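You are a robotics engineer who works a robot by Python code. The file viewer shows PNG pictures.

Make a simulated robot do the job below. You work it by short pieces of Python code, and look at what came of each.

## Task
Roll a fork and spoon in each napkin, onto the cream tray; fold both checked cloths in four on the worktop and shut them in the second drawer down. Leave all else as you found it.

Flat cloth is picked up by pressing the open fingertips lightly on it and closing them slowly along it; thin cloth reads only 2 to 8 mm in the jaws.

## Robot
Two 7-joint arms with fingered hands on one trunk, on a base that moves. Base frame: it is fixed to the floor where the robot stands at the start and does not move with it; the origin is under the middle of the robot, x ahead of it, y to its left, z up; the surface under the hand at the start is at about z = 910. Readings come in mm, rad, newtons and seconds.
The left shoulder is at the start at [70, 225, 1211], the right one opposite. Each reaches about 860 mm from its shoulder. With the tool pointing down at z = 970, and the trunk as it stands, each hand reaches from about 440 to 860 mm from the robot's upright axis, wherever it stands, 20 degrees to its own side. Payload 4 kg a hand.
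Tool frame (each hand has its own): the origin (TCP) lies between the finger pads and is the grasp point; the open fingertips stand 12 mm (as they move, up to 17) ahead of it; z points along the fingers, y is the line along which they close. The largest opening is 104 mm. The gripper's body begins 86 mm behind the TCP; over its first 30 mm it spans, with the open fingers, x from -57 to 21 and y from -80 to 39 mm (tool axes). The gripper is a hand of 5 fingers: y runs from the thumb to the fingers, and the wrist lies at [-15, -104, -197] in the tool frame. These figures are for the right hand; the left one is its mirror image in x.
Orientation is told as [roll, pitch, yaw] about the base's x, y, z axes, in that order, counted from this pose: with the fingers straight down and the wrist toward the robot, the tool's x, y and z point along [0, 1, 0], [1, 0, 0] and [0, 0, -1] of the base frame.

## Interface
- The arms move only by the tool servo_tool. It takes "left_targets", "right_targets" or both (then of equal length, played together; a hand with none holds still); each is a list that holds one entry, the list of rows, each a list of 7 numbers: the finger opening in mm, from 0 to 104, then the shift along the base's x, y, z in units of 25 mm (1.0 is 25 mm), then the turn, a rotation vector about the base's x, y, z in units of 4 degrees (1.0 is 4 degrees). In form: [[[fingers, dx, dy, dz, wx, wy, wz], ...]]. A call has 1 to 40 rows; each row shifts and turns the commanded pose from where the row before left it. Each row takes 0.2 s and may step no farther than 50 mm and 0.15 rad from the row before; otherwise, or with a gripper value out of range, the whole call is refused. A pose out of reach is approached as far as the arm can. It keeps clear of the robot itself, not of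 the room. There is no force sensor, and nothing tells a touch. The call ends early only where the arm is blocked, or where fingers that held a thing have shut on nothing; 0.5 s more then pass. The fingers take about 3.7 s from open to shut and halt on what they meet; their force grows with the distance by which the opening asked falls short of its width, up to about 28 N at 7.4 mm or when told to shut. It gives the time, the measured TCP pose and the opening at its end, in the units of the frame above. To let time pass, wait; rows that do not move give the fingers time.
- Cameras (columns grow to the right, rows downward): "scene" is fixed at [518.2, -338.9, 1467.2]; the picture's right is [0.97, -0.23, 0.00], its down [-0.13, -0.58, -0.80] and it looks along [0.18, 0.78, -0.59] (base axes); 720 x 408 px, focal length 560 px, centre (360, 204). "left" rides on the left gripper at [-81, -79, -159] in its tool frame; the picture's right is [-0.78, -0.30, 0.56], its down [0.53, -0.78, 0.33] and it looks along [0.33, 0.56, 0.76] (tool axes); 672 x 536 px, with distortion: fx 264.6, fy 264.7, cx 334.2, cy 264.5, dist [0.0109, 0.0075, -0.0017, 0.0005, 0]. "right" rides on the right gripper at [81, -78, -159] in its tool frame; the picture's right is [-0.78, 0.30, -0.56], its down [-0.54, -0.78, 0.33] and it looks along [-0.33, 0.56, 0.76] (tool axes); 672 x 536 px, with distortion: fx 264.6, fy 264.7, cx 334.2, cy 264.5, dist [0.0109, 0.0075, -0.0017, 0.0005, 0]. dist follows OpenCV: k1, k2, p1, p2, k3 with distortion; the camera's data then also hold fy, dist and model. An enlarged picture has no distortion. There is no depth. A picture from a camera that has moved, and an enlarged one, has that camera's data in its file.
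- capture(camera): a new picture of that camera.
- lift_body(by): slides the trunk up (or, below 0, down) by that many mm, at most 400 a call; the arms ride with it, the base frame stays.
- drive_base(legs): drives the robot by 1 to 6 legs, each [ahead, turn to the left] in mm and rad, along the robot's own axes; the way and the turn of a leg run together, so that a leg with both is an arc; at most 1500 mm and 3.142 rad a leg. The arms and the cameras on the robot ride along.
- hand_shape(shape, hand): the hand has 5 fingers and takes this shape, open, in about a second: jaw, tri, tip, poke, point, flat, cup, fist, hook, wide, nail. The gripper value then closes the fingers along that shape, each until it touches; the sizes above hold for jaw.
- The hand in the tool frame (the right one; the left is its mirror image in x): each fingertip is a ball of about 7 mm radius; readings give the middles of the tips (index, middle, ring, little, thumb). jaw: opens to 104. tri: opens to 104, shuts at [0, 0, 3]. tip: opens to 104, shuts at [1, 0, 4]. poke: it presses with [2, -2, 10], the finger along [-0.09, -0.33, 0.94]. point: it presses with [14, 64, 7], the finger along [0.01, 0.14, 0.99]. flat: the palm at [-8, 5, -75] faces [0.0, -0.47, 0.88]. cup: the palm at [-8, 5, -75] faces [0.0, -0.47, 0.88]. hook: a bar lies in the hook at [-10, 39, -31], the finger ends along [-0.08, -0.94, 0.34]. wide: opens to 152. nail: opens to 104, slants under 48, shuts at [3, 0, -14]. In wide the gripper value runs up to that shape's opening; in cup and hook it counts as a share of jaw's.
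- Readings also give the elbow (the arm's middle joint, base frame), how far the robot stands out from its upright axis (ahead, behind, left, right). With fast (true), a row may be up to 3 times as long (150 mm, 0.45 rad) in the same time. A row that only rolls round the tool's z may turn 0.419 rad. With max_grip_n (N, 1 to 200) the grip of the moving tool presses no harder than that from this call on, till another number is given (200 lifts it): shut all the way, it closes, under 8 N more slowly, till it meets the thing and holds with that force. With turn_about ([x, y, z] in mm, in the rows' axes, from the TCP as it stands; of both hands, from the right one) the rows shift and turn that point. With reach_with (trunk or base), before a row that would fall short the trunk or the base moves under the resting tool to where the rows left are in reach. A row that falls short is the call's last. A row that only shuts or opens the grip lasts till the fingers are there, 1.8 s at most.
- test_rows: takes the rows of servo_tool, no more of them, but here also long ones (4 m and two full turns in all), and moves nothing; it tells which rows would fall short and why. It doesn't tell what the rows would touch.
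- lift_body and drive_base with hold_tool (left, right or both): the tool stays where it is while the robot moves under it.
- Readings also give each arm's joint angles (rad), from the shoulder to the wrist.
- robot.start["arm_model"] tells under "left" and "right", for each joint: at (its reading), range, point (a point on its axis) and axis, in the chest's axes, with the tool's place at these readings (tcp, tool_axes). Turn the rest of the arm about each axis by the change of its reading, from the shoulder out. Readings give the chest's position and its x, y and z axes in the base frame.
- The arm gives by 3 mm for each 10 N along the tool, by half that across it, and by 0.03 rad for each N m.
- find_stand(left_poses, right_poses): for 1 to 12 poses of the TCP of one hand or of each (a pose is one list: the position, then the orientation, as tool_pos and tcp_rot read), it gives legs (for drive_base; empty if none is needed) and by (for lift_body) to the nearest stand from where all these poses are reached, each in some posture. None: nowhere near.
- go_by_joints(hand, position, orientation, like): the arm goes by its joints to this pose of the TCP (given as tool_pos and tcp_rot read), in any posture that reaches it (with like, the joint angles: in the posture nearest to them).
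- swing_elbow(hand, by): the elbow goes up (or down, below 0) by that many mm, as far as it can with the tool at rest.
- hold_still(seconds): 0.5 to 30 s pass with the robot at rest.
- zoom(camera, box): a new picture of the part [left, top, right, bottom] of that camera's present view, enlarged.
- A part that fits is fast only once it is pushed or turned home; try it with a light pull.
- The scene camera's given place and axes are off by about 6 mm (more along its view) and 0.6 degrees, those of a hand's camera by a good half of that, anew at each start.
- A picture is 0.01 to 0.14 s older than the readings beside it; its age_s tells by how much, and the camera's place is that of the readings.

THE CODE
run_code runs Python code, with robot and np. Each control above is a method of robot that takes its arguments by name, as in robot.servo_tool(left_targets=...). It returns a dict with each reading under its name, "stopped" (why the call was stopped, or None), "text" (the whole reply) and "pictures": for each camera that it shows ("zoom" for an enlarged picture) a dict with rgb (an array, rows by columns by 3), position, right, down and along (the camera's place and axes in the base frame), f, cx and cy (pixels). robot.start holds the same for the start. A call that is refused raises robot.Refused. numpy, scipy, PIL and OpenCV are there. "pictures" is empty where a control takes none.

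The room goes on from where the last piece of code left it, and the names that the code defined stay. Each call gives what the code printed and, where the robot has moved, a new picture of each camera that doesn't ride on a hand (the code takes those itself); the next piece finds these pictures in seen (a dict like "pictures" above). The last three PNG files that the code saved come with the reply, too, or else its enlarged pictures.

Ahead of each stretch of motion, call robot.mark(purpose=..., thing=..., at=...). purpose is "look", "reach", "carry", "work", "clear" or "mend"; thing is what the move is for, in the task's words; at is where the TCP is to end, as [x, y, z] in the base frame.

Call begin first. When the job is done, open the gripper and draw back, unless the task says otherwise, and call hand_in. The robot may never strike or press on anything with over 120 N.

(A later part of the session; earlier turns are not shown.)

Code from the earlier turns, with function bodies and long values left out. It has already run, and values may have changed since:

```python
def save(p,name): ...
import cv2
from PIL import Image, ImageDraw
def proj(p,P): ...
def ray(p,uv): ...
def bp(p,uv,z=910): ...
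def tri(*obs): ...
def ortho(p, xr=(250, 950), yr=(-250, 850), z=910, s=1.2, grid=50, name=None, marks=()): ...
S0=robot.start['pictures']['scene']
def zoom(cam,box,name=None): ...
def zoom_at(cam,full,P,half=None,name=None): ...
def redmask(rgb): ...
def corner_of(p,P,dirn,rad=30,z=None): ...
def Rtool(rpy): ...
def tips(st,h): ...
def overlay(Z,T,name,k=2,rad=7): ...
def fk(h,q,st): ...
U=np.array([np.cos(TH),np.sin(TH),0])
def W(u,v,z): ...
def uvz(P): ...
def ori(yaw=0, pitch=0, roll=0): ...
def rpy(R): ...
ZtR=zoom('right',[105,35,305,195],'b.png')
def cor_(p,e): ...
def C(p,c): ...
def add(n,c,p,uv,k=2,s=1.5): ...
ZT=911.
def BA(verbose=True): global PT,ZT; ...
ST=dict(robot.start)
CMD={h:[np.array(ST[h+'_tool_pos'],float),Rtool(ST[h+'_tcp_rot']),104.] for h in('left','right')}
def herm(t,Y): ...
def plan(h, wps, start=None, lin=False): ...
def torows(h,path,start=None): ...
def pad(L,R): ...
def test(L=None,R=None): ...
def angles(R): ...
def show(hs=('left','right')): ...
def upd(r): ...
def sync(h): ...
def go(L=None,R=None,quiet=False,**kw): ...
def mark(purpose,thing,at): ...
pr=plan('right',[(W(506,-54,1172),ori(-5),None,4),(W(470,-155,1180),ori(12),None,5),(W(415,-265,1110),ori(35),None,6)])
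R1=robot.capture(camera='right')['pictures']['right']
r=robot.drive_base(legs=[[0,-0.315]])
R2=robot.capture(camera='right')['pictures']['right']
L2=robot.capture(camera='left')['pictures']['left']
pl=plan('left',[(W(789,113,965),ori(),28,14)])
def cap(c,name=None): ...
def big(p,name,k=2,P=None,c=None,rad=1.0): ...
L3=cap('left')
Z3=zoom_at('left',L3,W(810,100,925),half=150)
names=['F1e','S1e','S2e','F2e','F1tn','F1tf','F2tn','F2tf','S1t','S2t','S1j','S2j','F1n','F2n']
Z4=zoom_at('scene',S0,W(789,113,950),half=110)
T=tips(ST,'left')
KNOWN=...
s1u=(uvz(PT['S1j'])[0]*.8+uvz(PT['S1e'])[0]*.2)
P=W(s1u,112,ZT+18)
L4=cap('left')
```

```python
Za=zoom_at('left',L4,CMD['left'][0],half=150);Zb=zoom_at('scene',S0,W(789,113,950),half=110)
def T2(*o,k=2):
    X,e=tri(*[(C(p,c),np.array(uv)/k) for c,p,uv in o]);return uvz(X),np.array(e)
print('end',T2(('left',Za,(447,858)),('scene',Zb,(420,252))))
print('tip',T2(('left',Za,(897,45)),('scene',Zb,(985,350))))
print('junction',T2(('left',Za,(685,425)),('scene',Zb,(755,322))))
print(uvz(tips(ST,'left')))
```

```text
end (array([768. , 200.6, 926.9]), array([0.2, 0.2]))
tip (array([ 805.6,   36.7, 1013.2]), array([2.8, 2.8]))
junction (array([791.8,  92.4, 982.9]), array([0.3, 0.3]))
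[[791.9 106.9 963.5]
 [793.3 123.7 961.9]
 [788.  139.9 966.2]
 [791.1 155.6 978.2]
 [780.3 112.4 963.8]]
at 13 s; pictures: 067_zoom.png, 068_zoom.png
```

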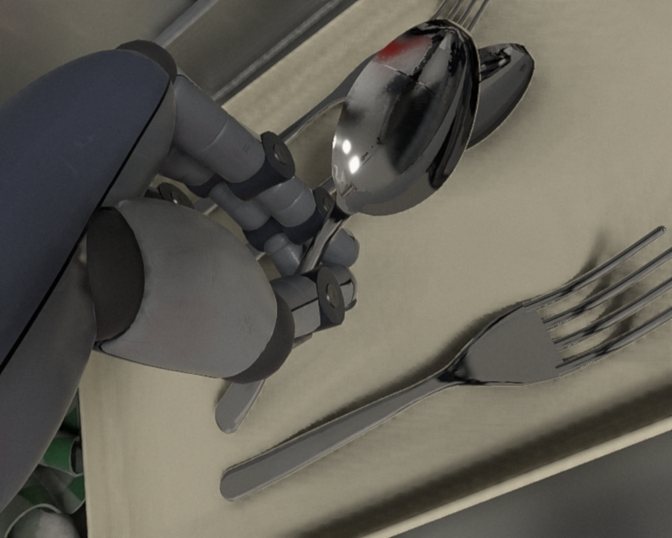

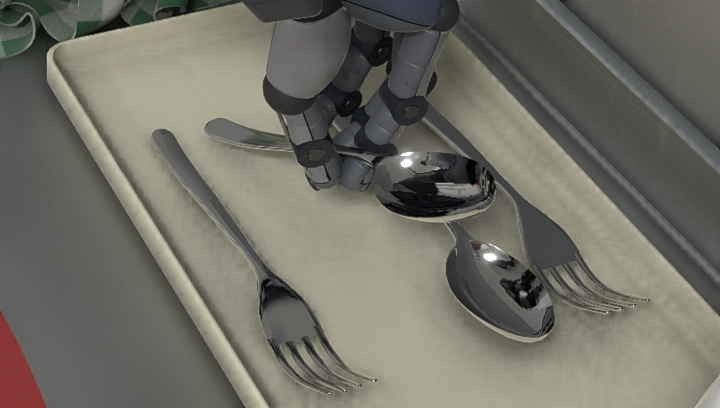

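```python
E=W(768,200.6,926.9);Tt=W(805.6,36.7,1013.2);J=W(791.8,92.4,982.9)
P0=np.array(ST['left_tool_pos']);R0_=Rtool(ST['left_tcp_rot'])
loc=(np.array([E,J,Tt])-P0)@R0_
Rg=ori(-12,0,14)
w=uvz(loc@Rg.T);tw=uvz(np.array(ST['left_fingertips'])@Rg.T)
print(w,tw)
Pg=W(535-w[1,0],103-(w[0,1]+w[2,1])/2,ZT+10-tw[:,2].min())
print(uvz(Pg),uvz(Pg)+w,'camera',uvz(Pg+Rg@np.array([-81,-79,-159])))
pl=plan('left',[(W(760,113,992),ori(-3,0,5),None,4),(Pg+W(25,0,45),Rg,None,8),(Pg,Rg,None,6)])
test(L=pl)
mark('carry','spoon to the right napkin',Pg)
go(L=pl)
big(zoom_at('scene',S0,Pg,half=130),'a.png')
```

```text
[[ -0.4  97.1 -16.9]
 [ -1.8 -23.7  11.5]
 [ -1.1 -86.6  27.5]] [[ 2.2 -5.5 -3.9]
 [ 7.  10.6 -1.4]
 [ 4.9 26.1  6.6]
 [10.5 37.5 22.1]
 [-8.   2.2 -2.3]]
[536.8  97.8 926.9] [[536.4 194.9 910. ]
 [535.   74.  938.4]
 [535.7  11.1 954.4]] camera [ 435.2   -0.3 1061.6]
every row is in reach
left uvz [537.3  97.9 926.6] ypr [-12.1   0.   14. ] gap 0.0 | err [ 0.5  0.2 -0.3] [-0.   0.  -0.1] | elbow uvz [ 354.1  377.6 1037. ] q [0.39, 0.97, -0.54, 2.31, 0.41, -1.75, 0.92]
clock 16.9 base [-1.8, -0.5, -0.319] chest z 1210.5
at 17 s; pictures: scene, a.png
```

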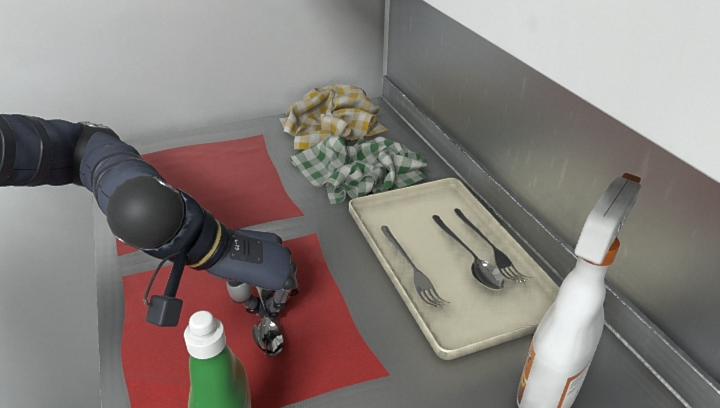

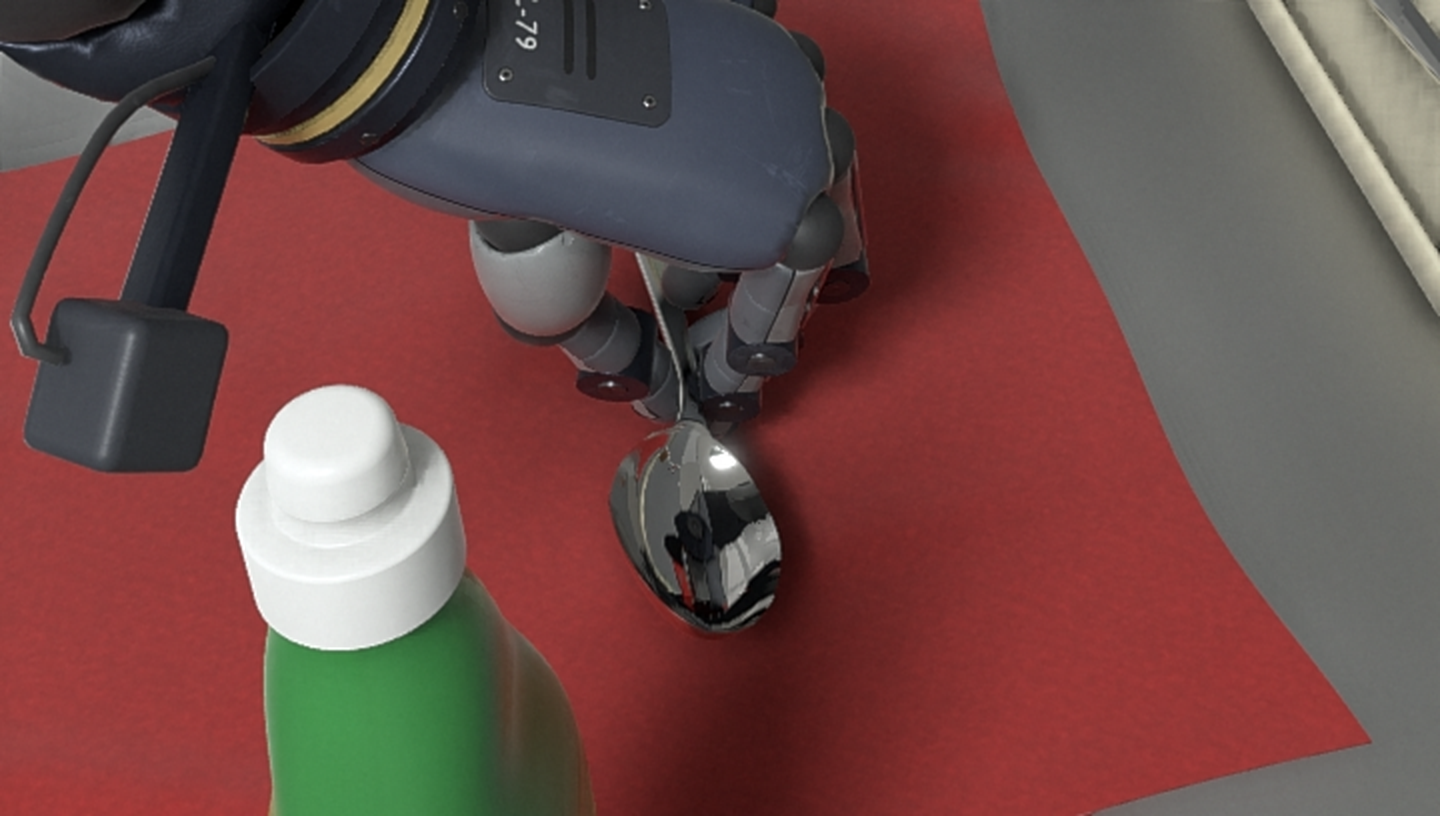

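```python
mark('clear','spoon on the right napkin',Pg+W(20,5,70))
go(L=plan('left',[(None,None,26,1)]),quiet=True)
go(L=plan('left',[(Pg+W(0,0,30),None,26,3),(Pg+W(40,12,70),ori(-5,0,5),40,4)]),quiet=True)
f1u=uvz(PT['F1n'])[0]*.75+uvz(PT['F1e'])[0]*.25
mark('reach','fork on the tray',W(f1u,130,ZT+15))
r=robot.hand_shape(shape='tri',hand='left');upd(r);CMD['left'][2]=104.;print(ST['left_fingertips'])
go(L=plan('left',[(W(f1u-5,130,985),ori(),26,11),(W(f1u,130,958),ori(),24,3)]));print(ST['left_fingertips'])
L5=cap('left','a.png')
big(zoom_at('scene',S0,W(640,113,930),half=170),'b.png')
```

```text
[[-7.9, 57.5, 4.5], [9.2, 58.8, 4.2], [24.8, -8.1, -49.9], [35.6, -9.3, -58.0], [-0.2, -58.4, 2.2]]
left uvz [746.5 129.9 957.8] ypr [-0.2  0.2  0.1] gap 24.8 | err [-0.2 -0.1 -0.2] [ 0.1  0.2 -0.2] | elbow uvz [ 408.4  320.3 1051.1] q [0.71, 0.83, -0.4, 1.54, 0.58, -1.44, 0.64]
clock 24.3 base [-1.8, -0.5, -0.319] chest z 1211.2
[[-8.8, 18.5, 4.5], [10.0, 18.8, 3.5], [25.3, -7.0, -55.2], [35.7, -8.2, -62.5], [-0.7, -20.3, 3.1]]
at 24 s; pictures: scene, a.png, b.png
```

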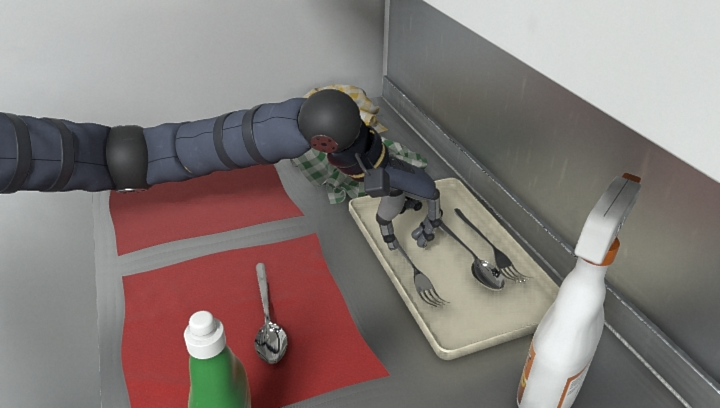

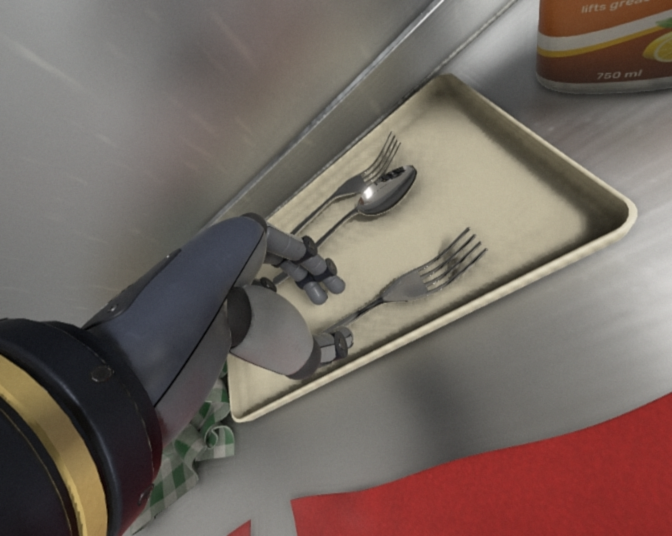

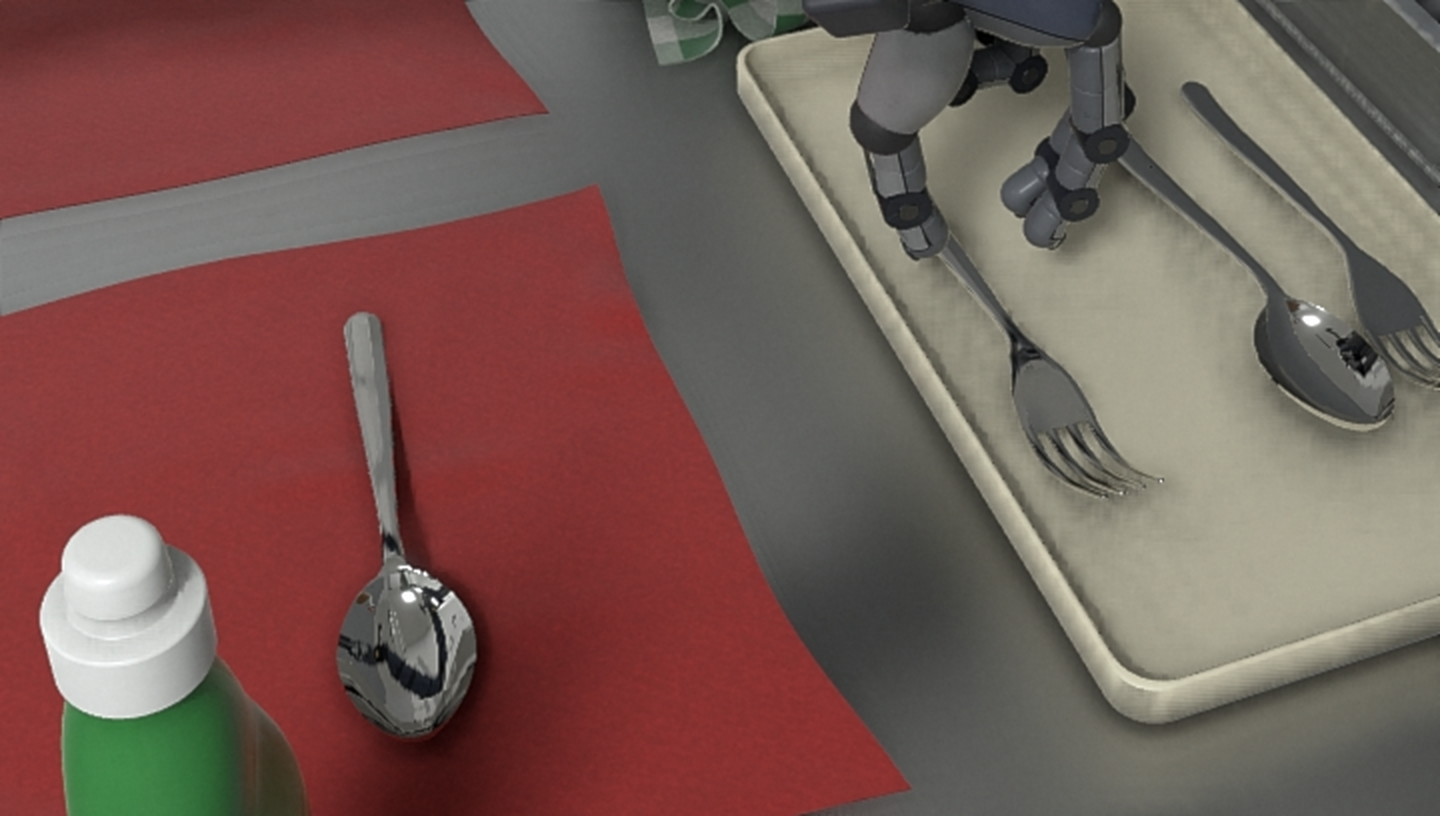

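```python
Zs=zoom_at('scene',S0,W(640,113,930),half=170)
Zq=zoom('left',[300,170,660,420]);big(Zq,'a.png')
def B2(c,p,uv,z,k=2): return uvz(bp(C(p,c),np.array(uv)/k,z))
for z in (925,930,935):
    print(z,'scene rim inner',B2('scene',Zs,(935,353),z),'outer',B2('scene',Zs,(923,353),z),' left inner',B2('left',L5,(450,308),z,1))
print('spoon end',B2('scene',Zs,(362,314),ZT+3),'junction',B2('scene',Zs,(396,562),ZT+18),'tip',B2('scene',Zs,(420,737),ZT+15))
big(zoom_at('scene',S0,W(740,130,935),half=60),'b.png')
```

```text
925 scene rim inner [721.3 107.  925. ] outer [717.6 108.4 925. ]  left inner [719.5  60.4 925. ]
930 scene rim inner [718.9 102.3 930. ] outer [715.3 103.7 930. ]  left inner [718.1  60.  930. ]
935 scene rim inner [716.6  97.6 935. ] outer [713.   98.9 935. ]  left inner [716.7  59.7 935. ]
spoon end [550.8 201.3 916. ] junction [533.6  76.  931. ] tip [525.3  14.9 928. ]
at 24 s; pictures: a.png, b.png
```

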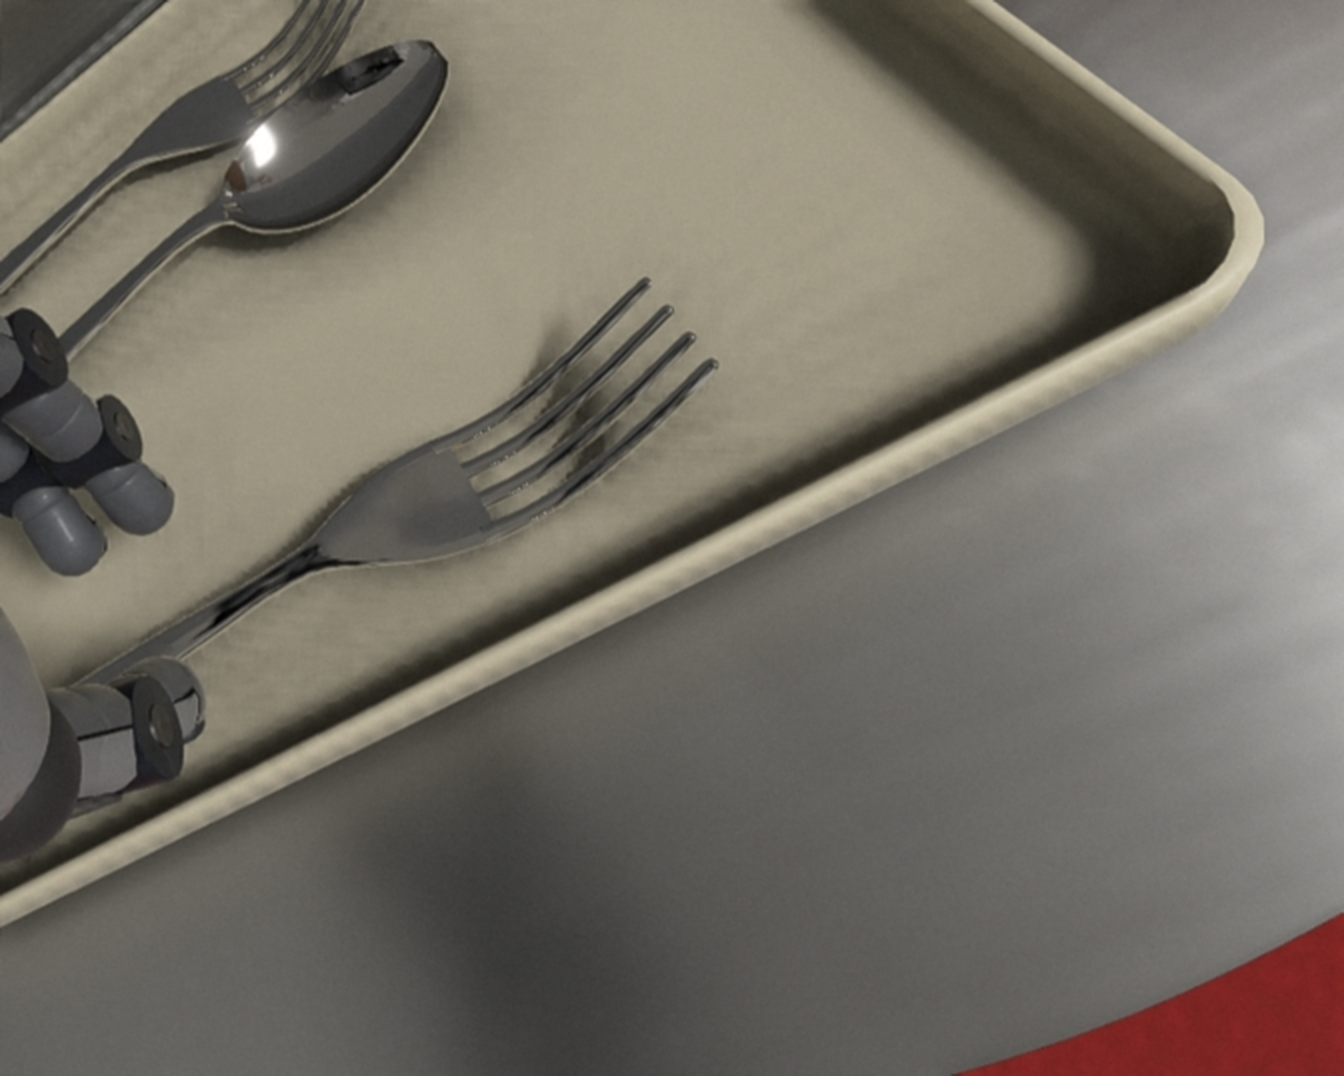

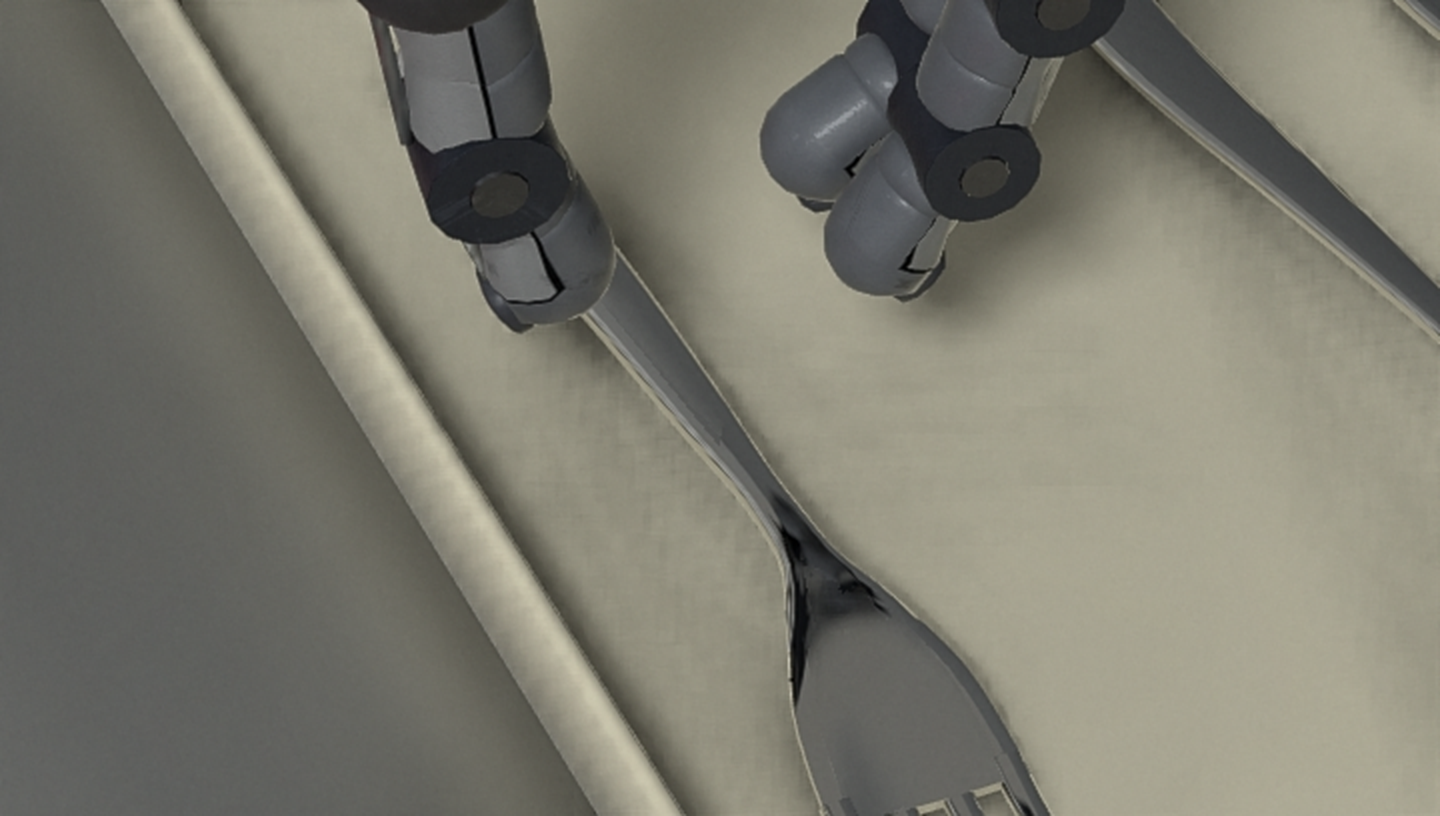

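```python
P=W(f1u+1,130,ZT+15.5)
go(L=plan('left',[(P,ori(0,0,-6),18,4)]))
go(L=plan('left',[(None,None,0,1)]),max_grip_n=7);print(ST['left_fingertips'])
mark('carry','fork to the right napkin',W(535,125,945))
go(L=plan('left',[(P+[0,0,45],None,0,5)]));print(ST['left_fingertips'])
L6=cap('left');Za=zoom_at('left',L6,CMD['left'][0],half=170);big(Za,'a.png')
Zb=zoom_at('scene',S0,CMD['left'][0],half=110);big(Zb,'b.png')
```

```text
left uvz [748.3 129.5 928.3] ypr [ 0.2 -0.1 -6. ] gap 16.3 | err [ 0.6 -0.5 -0.2] [-0.  -0.1  0.2] | elbow uvz [ 393.2  328.3 1037. ] q [0.61, 0.83, -0.34, 1.52, 0.62, -1.31, 0.66]
clock 25.5 base [-1.8, -0.5, -0.319] chest z 1211.2
left uvz [748.3 129.6 931.9] ypr [ 0.2 -0.3 -6. ] gap 1.8 | err [ 0.7 -0.4  3.4] [ 0.  -0.3  0.2] | elbow uvz [ 394.2  328.2 1038. ] q [0.62, 0.84, -0.34, 1.52, 0.62, -1.31, 0.66]
clock 27.0 base [-1.8, -0.5, -0.319] chest z 1211.3
[[-8.8, 5.1, 4.1], [8.5, 5.2, 2.3], [24.9, -6.5, -60.2], [35.9, -7.5, -66.7], [-1.3, -6.0, 2.4]]
STOPPED stopped in row 5 (left hand): the held thing left the tool; the commanded pose is now the measured one
clock: 28.4
left_tool_pos: [725.6, 222.8, 973.8]
left_tcp_rot: [-0.105, -0.002, 0.129]
left_finger_gap: 0.0
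left_shape: tri
left_fingertips: [[-9.7, 3.0, 3.7], [8.2, 3.1, 4.0], [25.0, -7.3, -58.2], [36.1, -8.2, -63.6], [0.3, -5.2, 2.9]]
left_joint angles: [0.7, 0.866, -0.347, 1.55, 0.672, -1.403, 0.663]
left_elbow: [361.0, 379.0, 1055.0]
right_tool_pos: [357.5, -339.0, 1109.7]
right_tcp_rot: [-0.002, 0.002, 0.417]
right_finger_gap: 103.7
right_shape: jaw
right_fingertips: [[6.6, 58.2, 2.2], [-11.1, 58.4, 3.9], [-27.9, 59.1, -0.5], [-42.5, 57.5, -19.0], [-0.3, -58.9, 1.8]]
right_joint angles: [1.433, 1.206, -1.065, 2.19, -1.555, 1.283, -2.876]
right_elbow: [30.0, -564.0, 1202.0]
left joints allow a turn about the tool's z of: [1.745, -2.094]
trunk travel left (down, up): [-706.0, 234.0]
robot x, y, heading: [-1.8, -0.5, -0.319]
stands out: [660.0, 270.0, 550.0, 600.0]
chest position: [0.1, -0.1, 1210.7]
chest axes: [[0.9507, -0.3102, 0.0], [0.3102, 0.9507, 0.0001], [0.0, -0.0001, 1.0]]
stopped in row 5 (left hand): the held thing left the tool; the commanded pose is now the measured one
left uvz [747.8 130.1 973.8] ypr [ 0.2 -0.1 -6. ] gap 0.0 | err [0.1 0.1 0.3] [-0.  -0.1  0.2] | elbow uvz [ 405.7  330.8 1055. ] q [0.7, 0.87, -0.35, 1.55, 0.67, -1.4, 0.66]
right uvz [ 312.2 -381.1 1109.7] ypr [16.7  0.1 -0.1] gap 103.7 | err [0.1 0.4 0.2] [0. 0. 0.] | elbow uvz [ -40.9 -563.3 1202. ] q [1.43, 1.21, -1.06, 2.19, -1.56, 1.28, -2.88]
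clock 28.4 base [-1.8, -0.5, -0.319] chest z 1210.7
Traceback (most recent call last):
  File "code18", line 5, in <module>
    go(L=plan('left',[(P+[0,0,45],None,0,5)]));print(ST['left_fingertips'])
    ~~^^^^^^^^^^^^^^^^^^^^^^^^^^^^^^^^^^^^^^^^
  File "code9", line 58, in go
    print('STOPPED',r['stopped']);print(r['text']);show();raise RuntimeError('stopped')
                                                          ^^^^^^^^^^^^^^^^^^^^^^^^^^^^^
RuntimeError: stopped
at 28 s; pictures: scene
```

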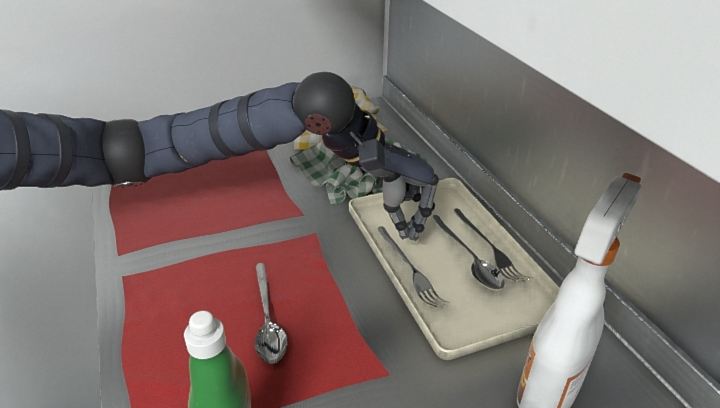

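```python
sync('left');CMD['left'][2]=0
L6=cap('left');Za=zoom_at('left',L6,W(745,110,925),half=150);big(Za,'a.png')
Zb=zoom_at('scene',S0,W(745,120,925),half=85);big(Zb,'b.png')
```

```text
at 28 s; pictures: a.png, b.png
```

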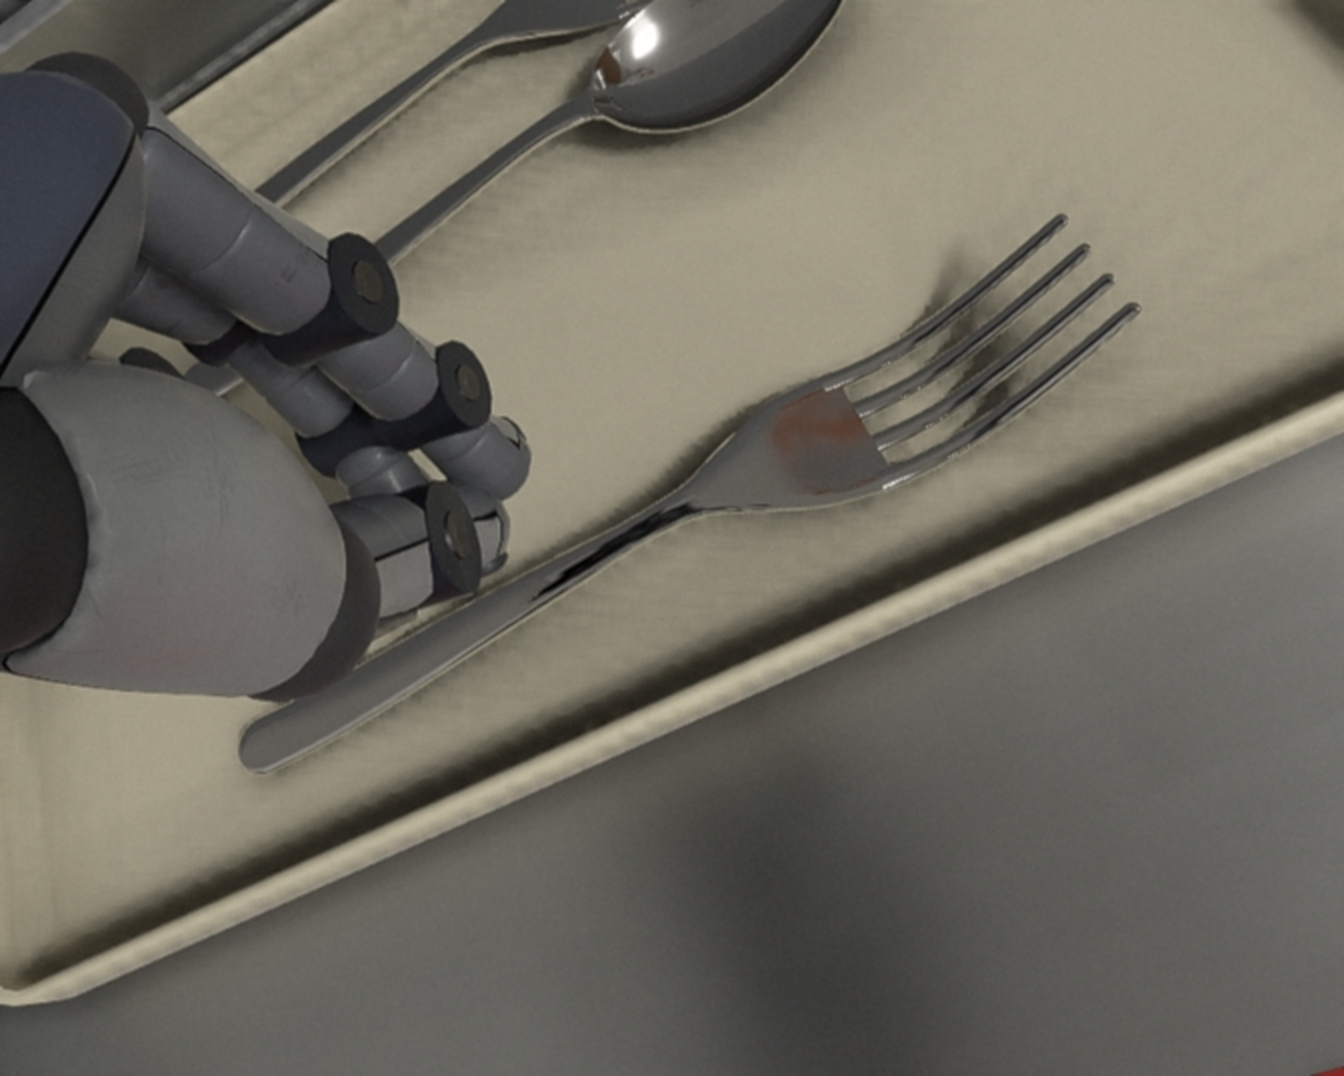

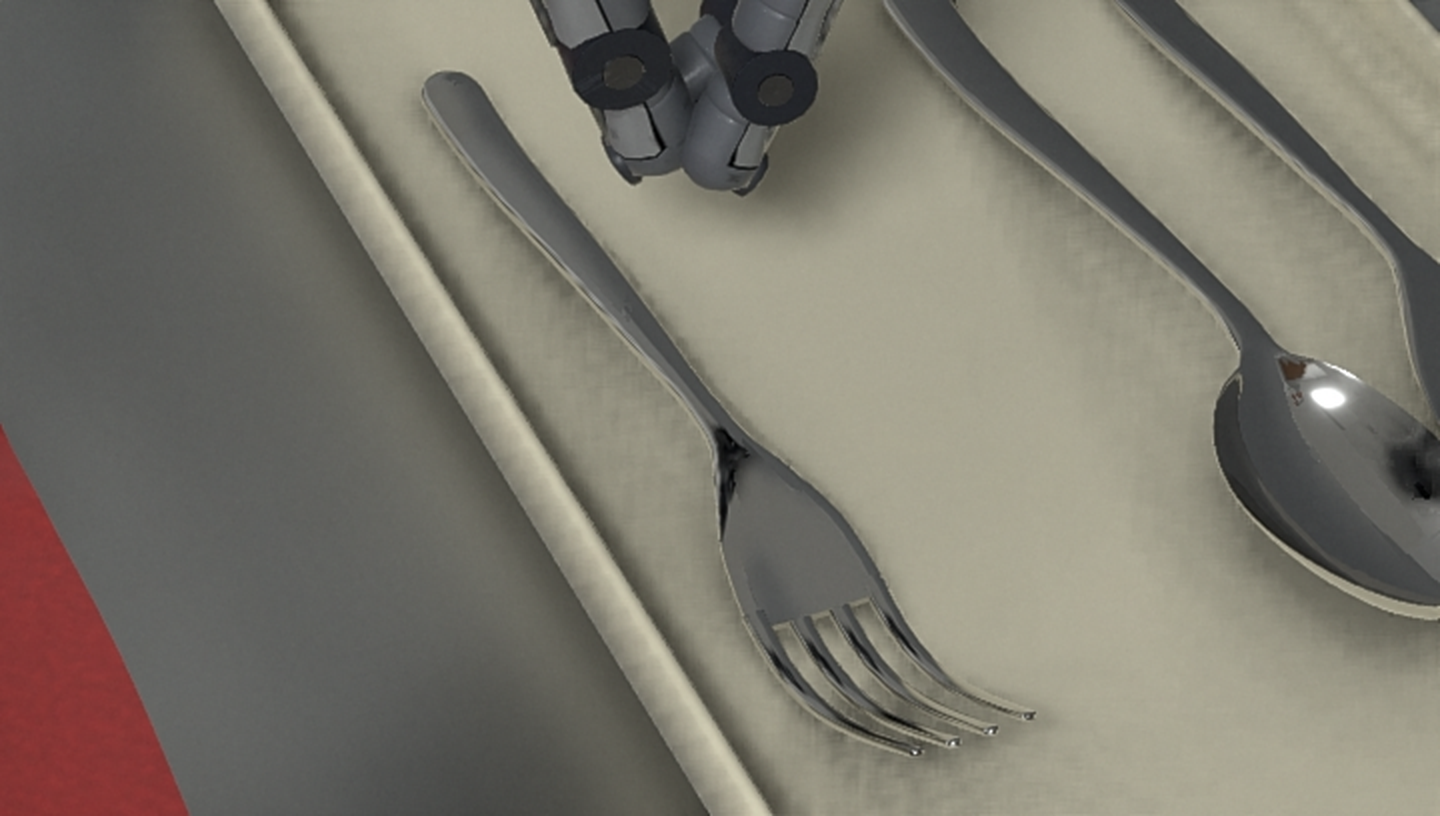

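```python
print('end',T2(('left',Za,(245,755)),('scene',Zb,(440,74))))
print('neck',T2(('left',Za,(688,503)),('scene',Zb,(724,430))))
print('tn',T2(('left',Za,(1137,308)),('scene',Zb,(919,751))),'tf',T2(('left',Za,(1064,217)),('scene',Zb,(1031,716))))
def onplane(c,p,uv,u0,k=2):
    q=C(p,c);d=ray(q,np.array(uv)/k);t=(u0-q['position']@U)/(d@U);return uvz(q['position']+t*d)
g=cv2.cvtColor(ZtR['rgb'],cv2.COLOR_RGB2GRAY).astype(float)
def prof(u0,cols,yc):
    for x in cols:
        y0=int(np.interp(x,*yc)/2);col=cv2.GaussianBlur(g,(0,0),.8)[y0-18:y0+18,x//2];d=np.where(col<90)[0]
        if len(d)==0: continue
        a=d[0];b=a
        while b+1 in d:b+=1
        print(onplane('right',ZtR,(x/2+.5,y0-18+(a+b+1)/2),u0,1),b-a+1)
print('fork');prof(747.5,range(150,730,50),([135,300,500,700],[395,503,607,712]))
print('spoon');prof(788,range(280,880,50),([265,400,600,800,870],[305,405,500,595,640]))
```

```text
end (array([741.9, 212.2, 921.5]), array([0.5, 0.5]))
neck (array([745.7, 101.9, 928.8]), array([0., 0.]))
tn (array([738.9,  21.3, 936.1]), array([0.3, 0.3])) tf (array([758.4,  21.8, 936. ]), array([0.1, 0.1]))
fork
[747.5 209.9 920.5] 18
[747.5 201.2 920.7] 20
[747.5 192.4 920.4] 18
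[747.5 183.3 921.1] 18
[747.5 174.1 922. ] 17
[747.5 164.8 923.2] 15
[747.5 155.4 924.5] 15
[747.5 145.7 925.5] 12
[747.5 135.9 926.5] 11
[747.5 126.  927.5] 8
[747.5 115.7 928.1] 7
[747.5 105.4 928.9] 7
spoon
[788.  207.6 918.4] 20
[788.  198.  918.6] 22
[788.  188.3 918.7] 20
[788.  178.5 919.3] 18
[788.  168.5 921.1] 17
[788.  158.5 923. ] 14
[788.  148.3 924.9] 13
[788.  138.  927.1] 11
[788.  127.5 929. ] 10
[788.  116.8 930.7] 8
[788.  106.1 932.7] 7
[788.   94.9 934. ] 7
at 28 s; pictures: none, as the robot has not moved
```

```python
mark('mend','fork on the tray',W(745,124,925))
r=robot.hand_shape(shape='nail',hand='left');upd(r);CMD['left'][2]=104.;print(ST['left_fingertips'])
go(L=plan('left',[(W(745.5,124,960),ori(),17,12)]));print(ST['left_fingertips'])
L6=cap('left');Za=zoom_at('left',L6,W(745,110,945),half=150);big(Za,'a.png')
Zb=zoom_at('scene',S0,W(745,120,965),half=85);big(Zb,'b.png',P=tips(ST,'left'),c='scene',rad=7)
```

```text
[[-3.0, 53.5, 4.0], [8.9, -4.7, -44.4], [25.0, -7.3, -58.2], [35.9, -8.9, -63.1], [-0.1, -54.6, 2.9]]
left uvz [745.6 123.7 959.6] ypr [ 0.2 -0.2 -0.1] gap 18.9 | err [ 0.1 -0.3 -0.4] [-0.1 -0.2  0.2] | elbow uvz [ 410.4  320.1 1053. ] q [0.72, 0.84, -0.42, 1.55, 0.57, -1.44, 0.67]
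clock 32.3 base [-1.8, -0.5, -0.319] chest z 1210.7
[[-2.7, 16.2, -14.3], [8.8, -4.3, -46.9], [24.9, -6.9, -55.0], [36.3, -8.2, -62.3], [-1.7, -18.3, -15.0]]
at 32 s; pictures: scene, a.png, b.png
```

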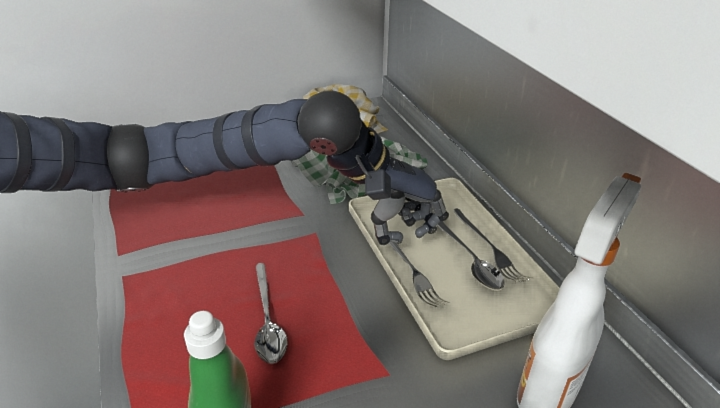

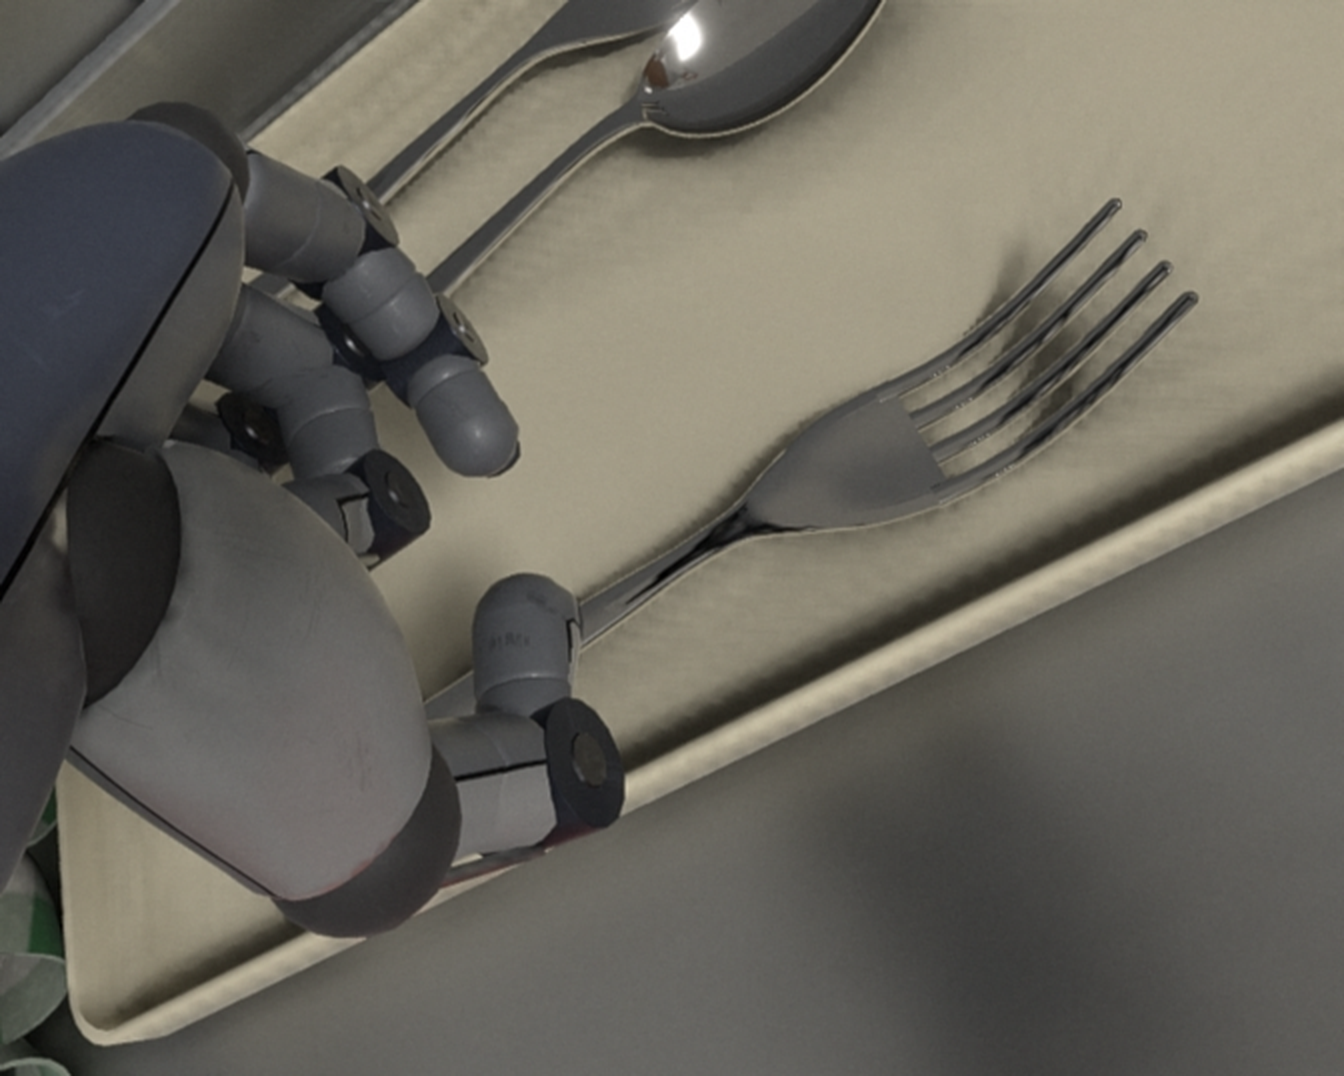

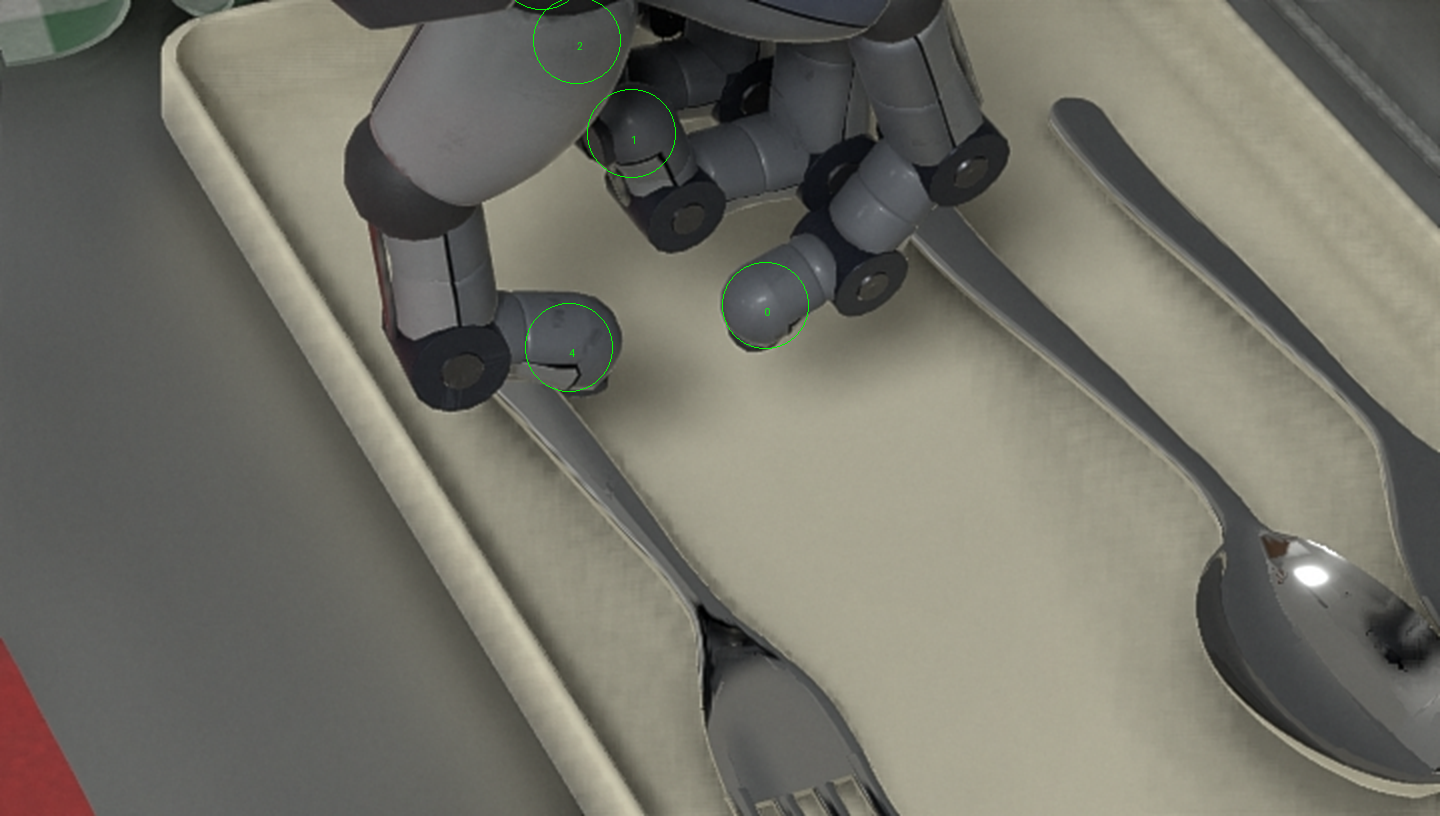

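```python
r=robot.hand_shape(shape='tri',hand='left');upd(r);CMD['left'][2]=104.
P=W(746,118,925.5)
go(L=plan('left',[(W(746,118,950),ori(2,-3,0),17,13),(P,None,17,4)]));print(ST['left_fingertips'],uvz(tips(ST,'left'))[[0,1,4]])
Za=zoom_at('left',cap('left'),W(745,110,925),half=90);big(Za,'a.png')
Zb=zoom_at('scene',S0,W(745,120,925),half=60);big(Zb,'b.png')
```

```text
left uvz [746.3 118.2 927.4] ypr [ 1.7 -3.3  0.1] gap 16.8 | err [0.3 0.2 1.9] [ 0.2 -0.3 -0.3] | elbow uvz [ 399.2  319.5 1037. ] q [0.65, 0.82, -0.44, 1.56, 0.48, -1.36, 0.75]
clock 37.2 base [-1.8, -0.5, -0.319] chest z 1210.8
[[-7.6, 15.9, 3.8], [8.2, 15.0, 2.7], [24.9, -6.9, -55.0], [36.3, -8.2, -62.3], [-0.1, -15.4, 2.9]] [[762.6 111.1 924.5]
 [761.2 126.8 925.6]
 [731.1 117.7 923.6]]
at 37 s; pictures: scene, a.png, b.png
```

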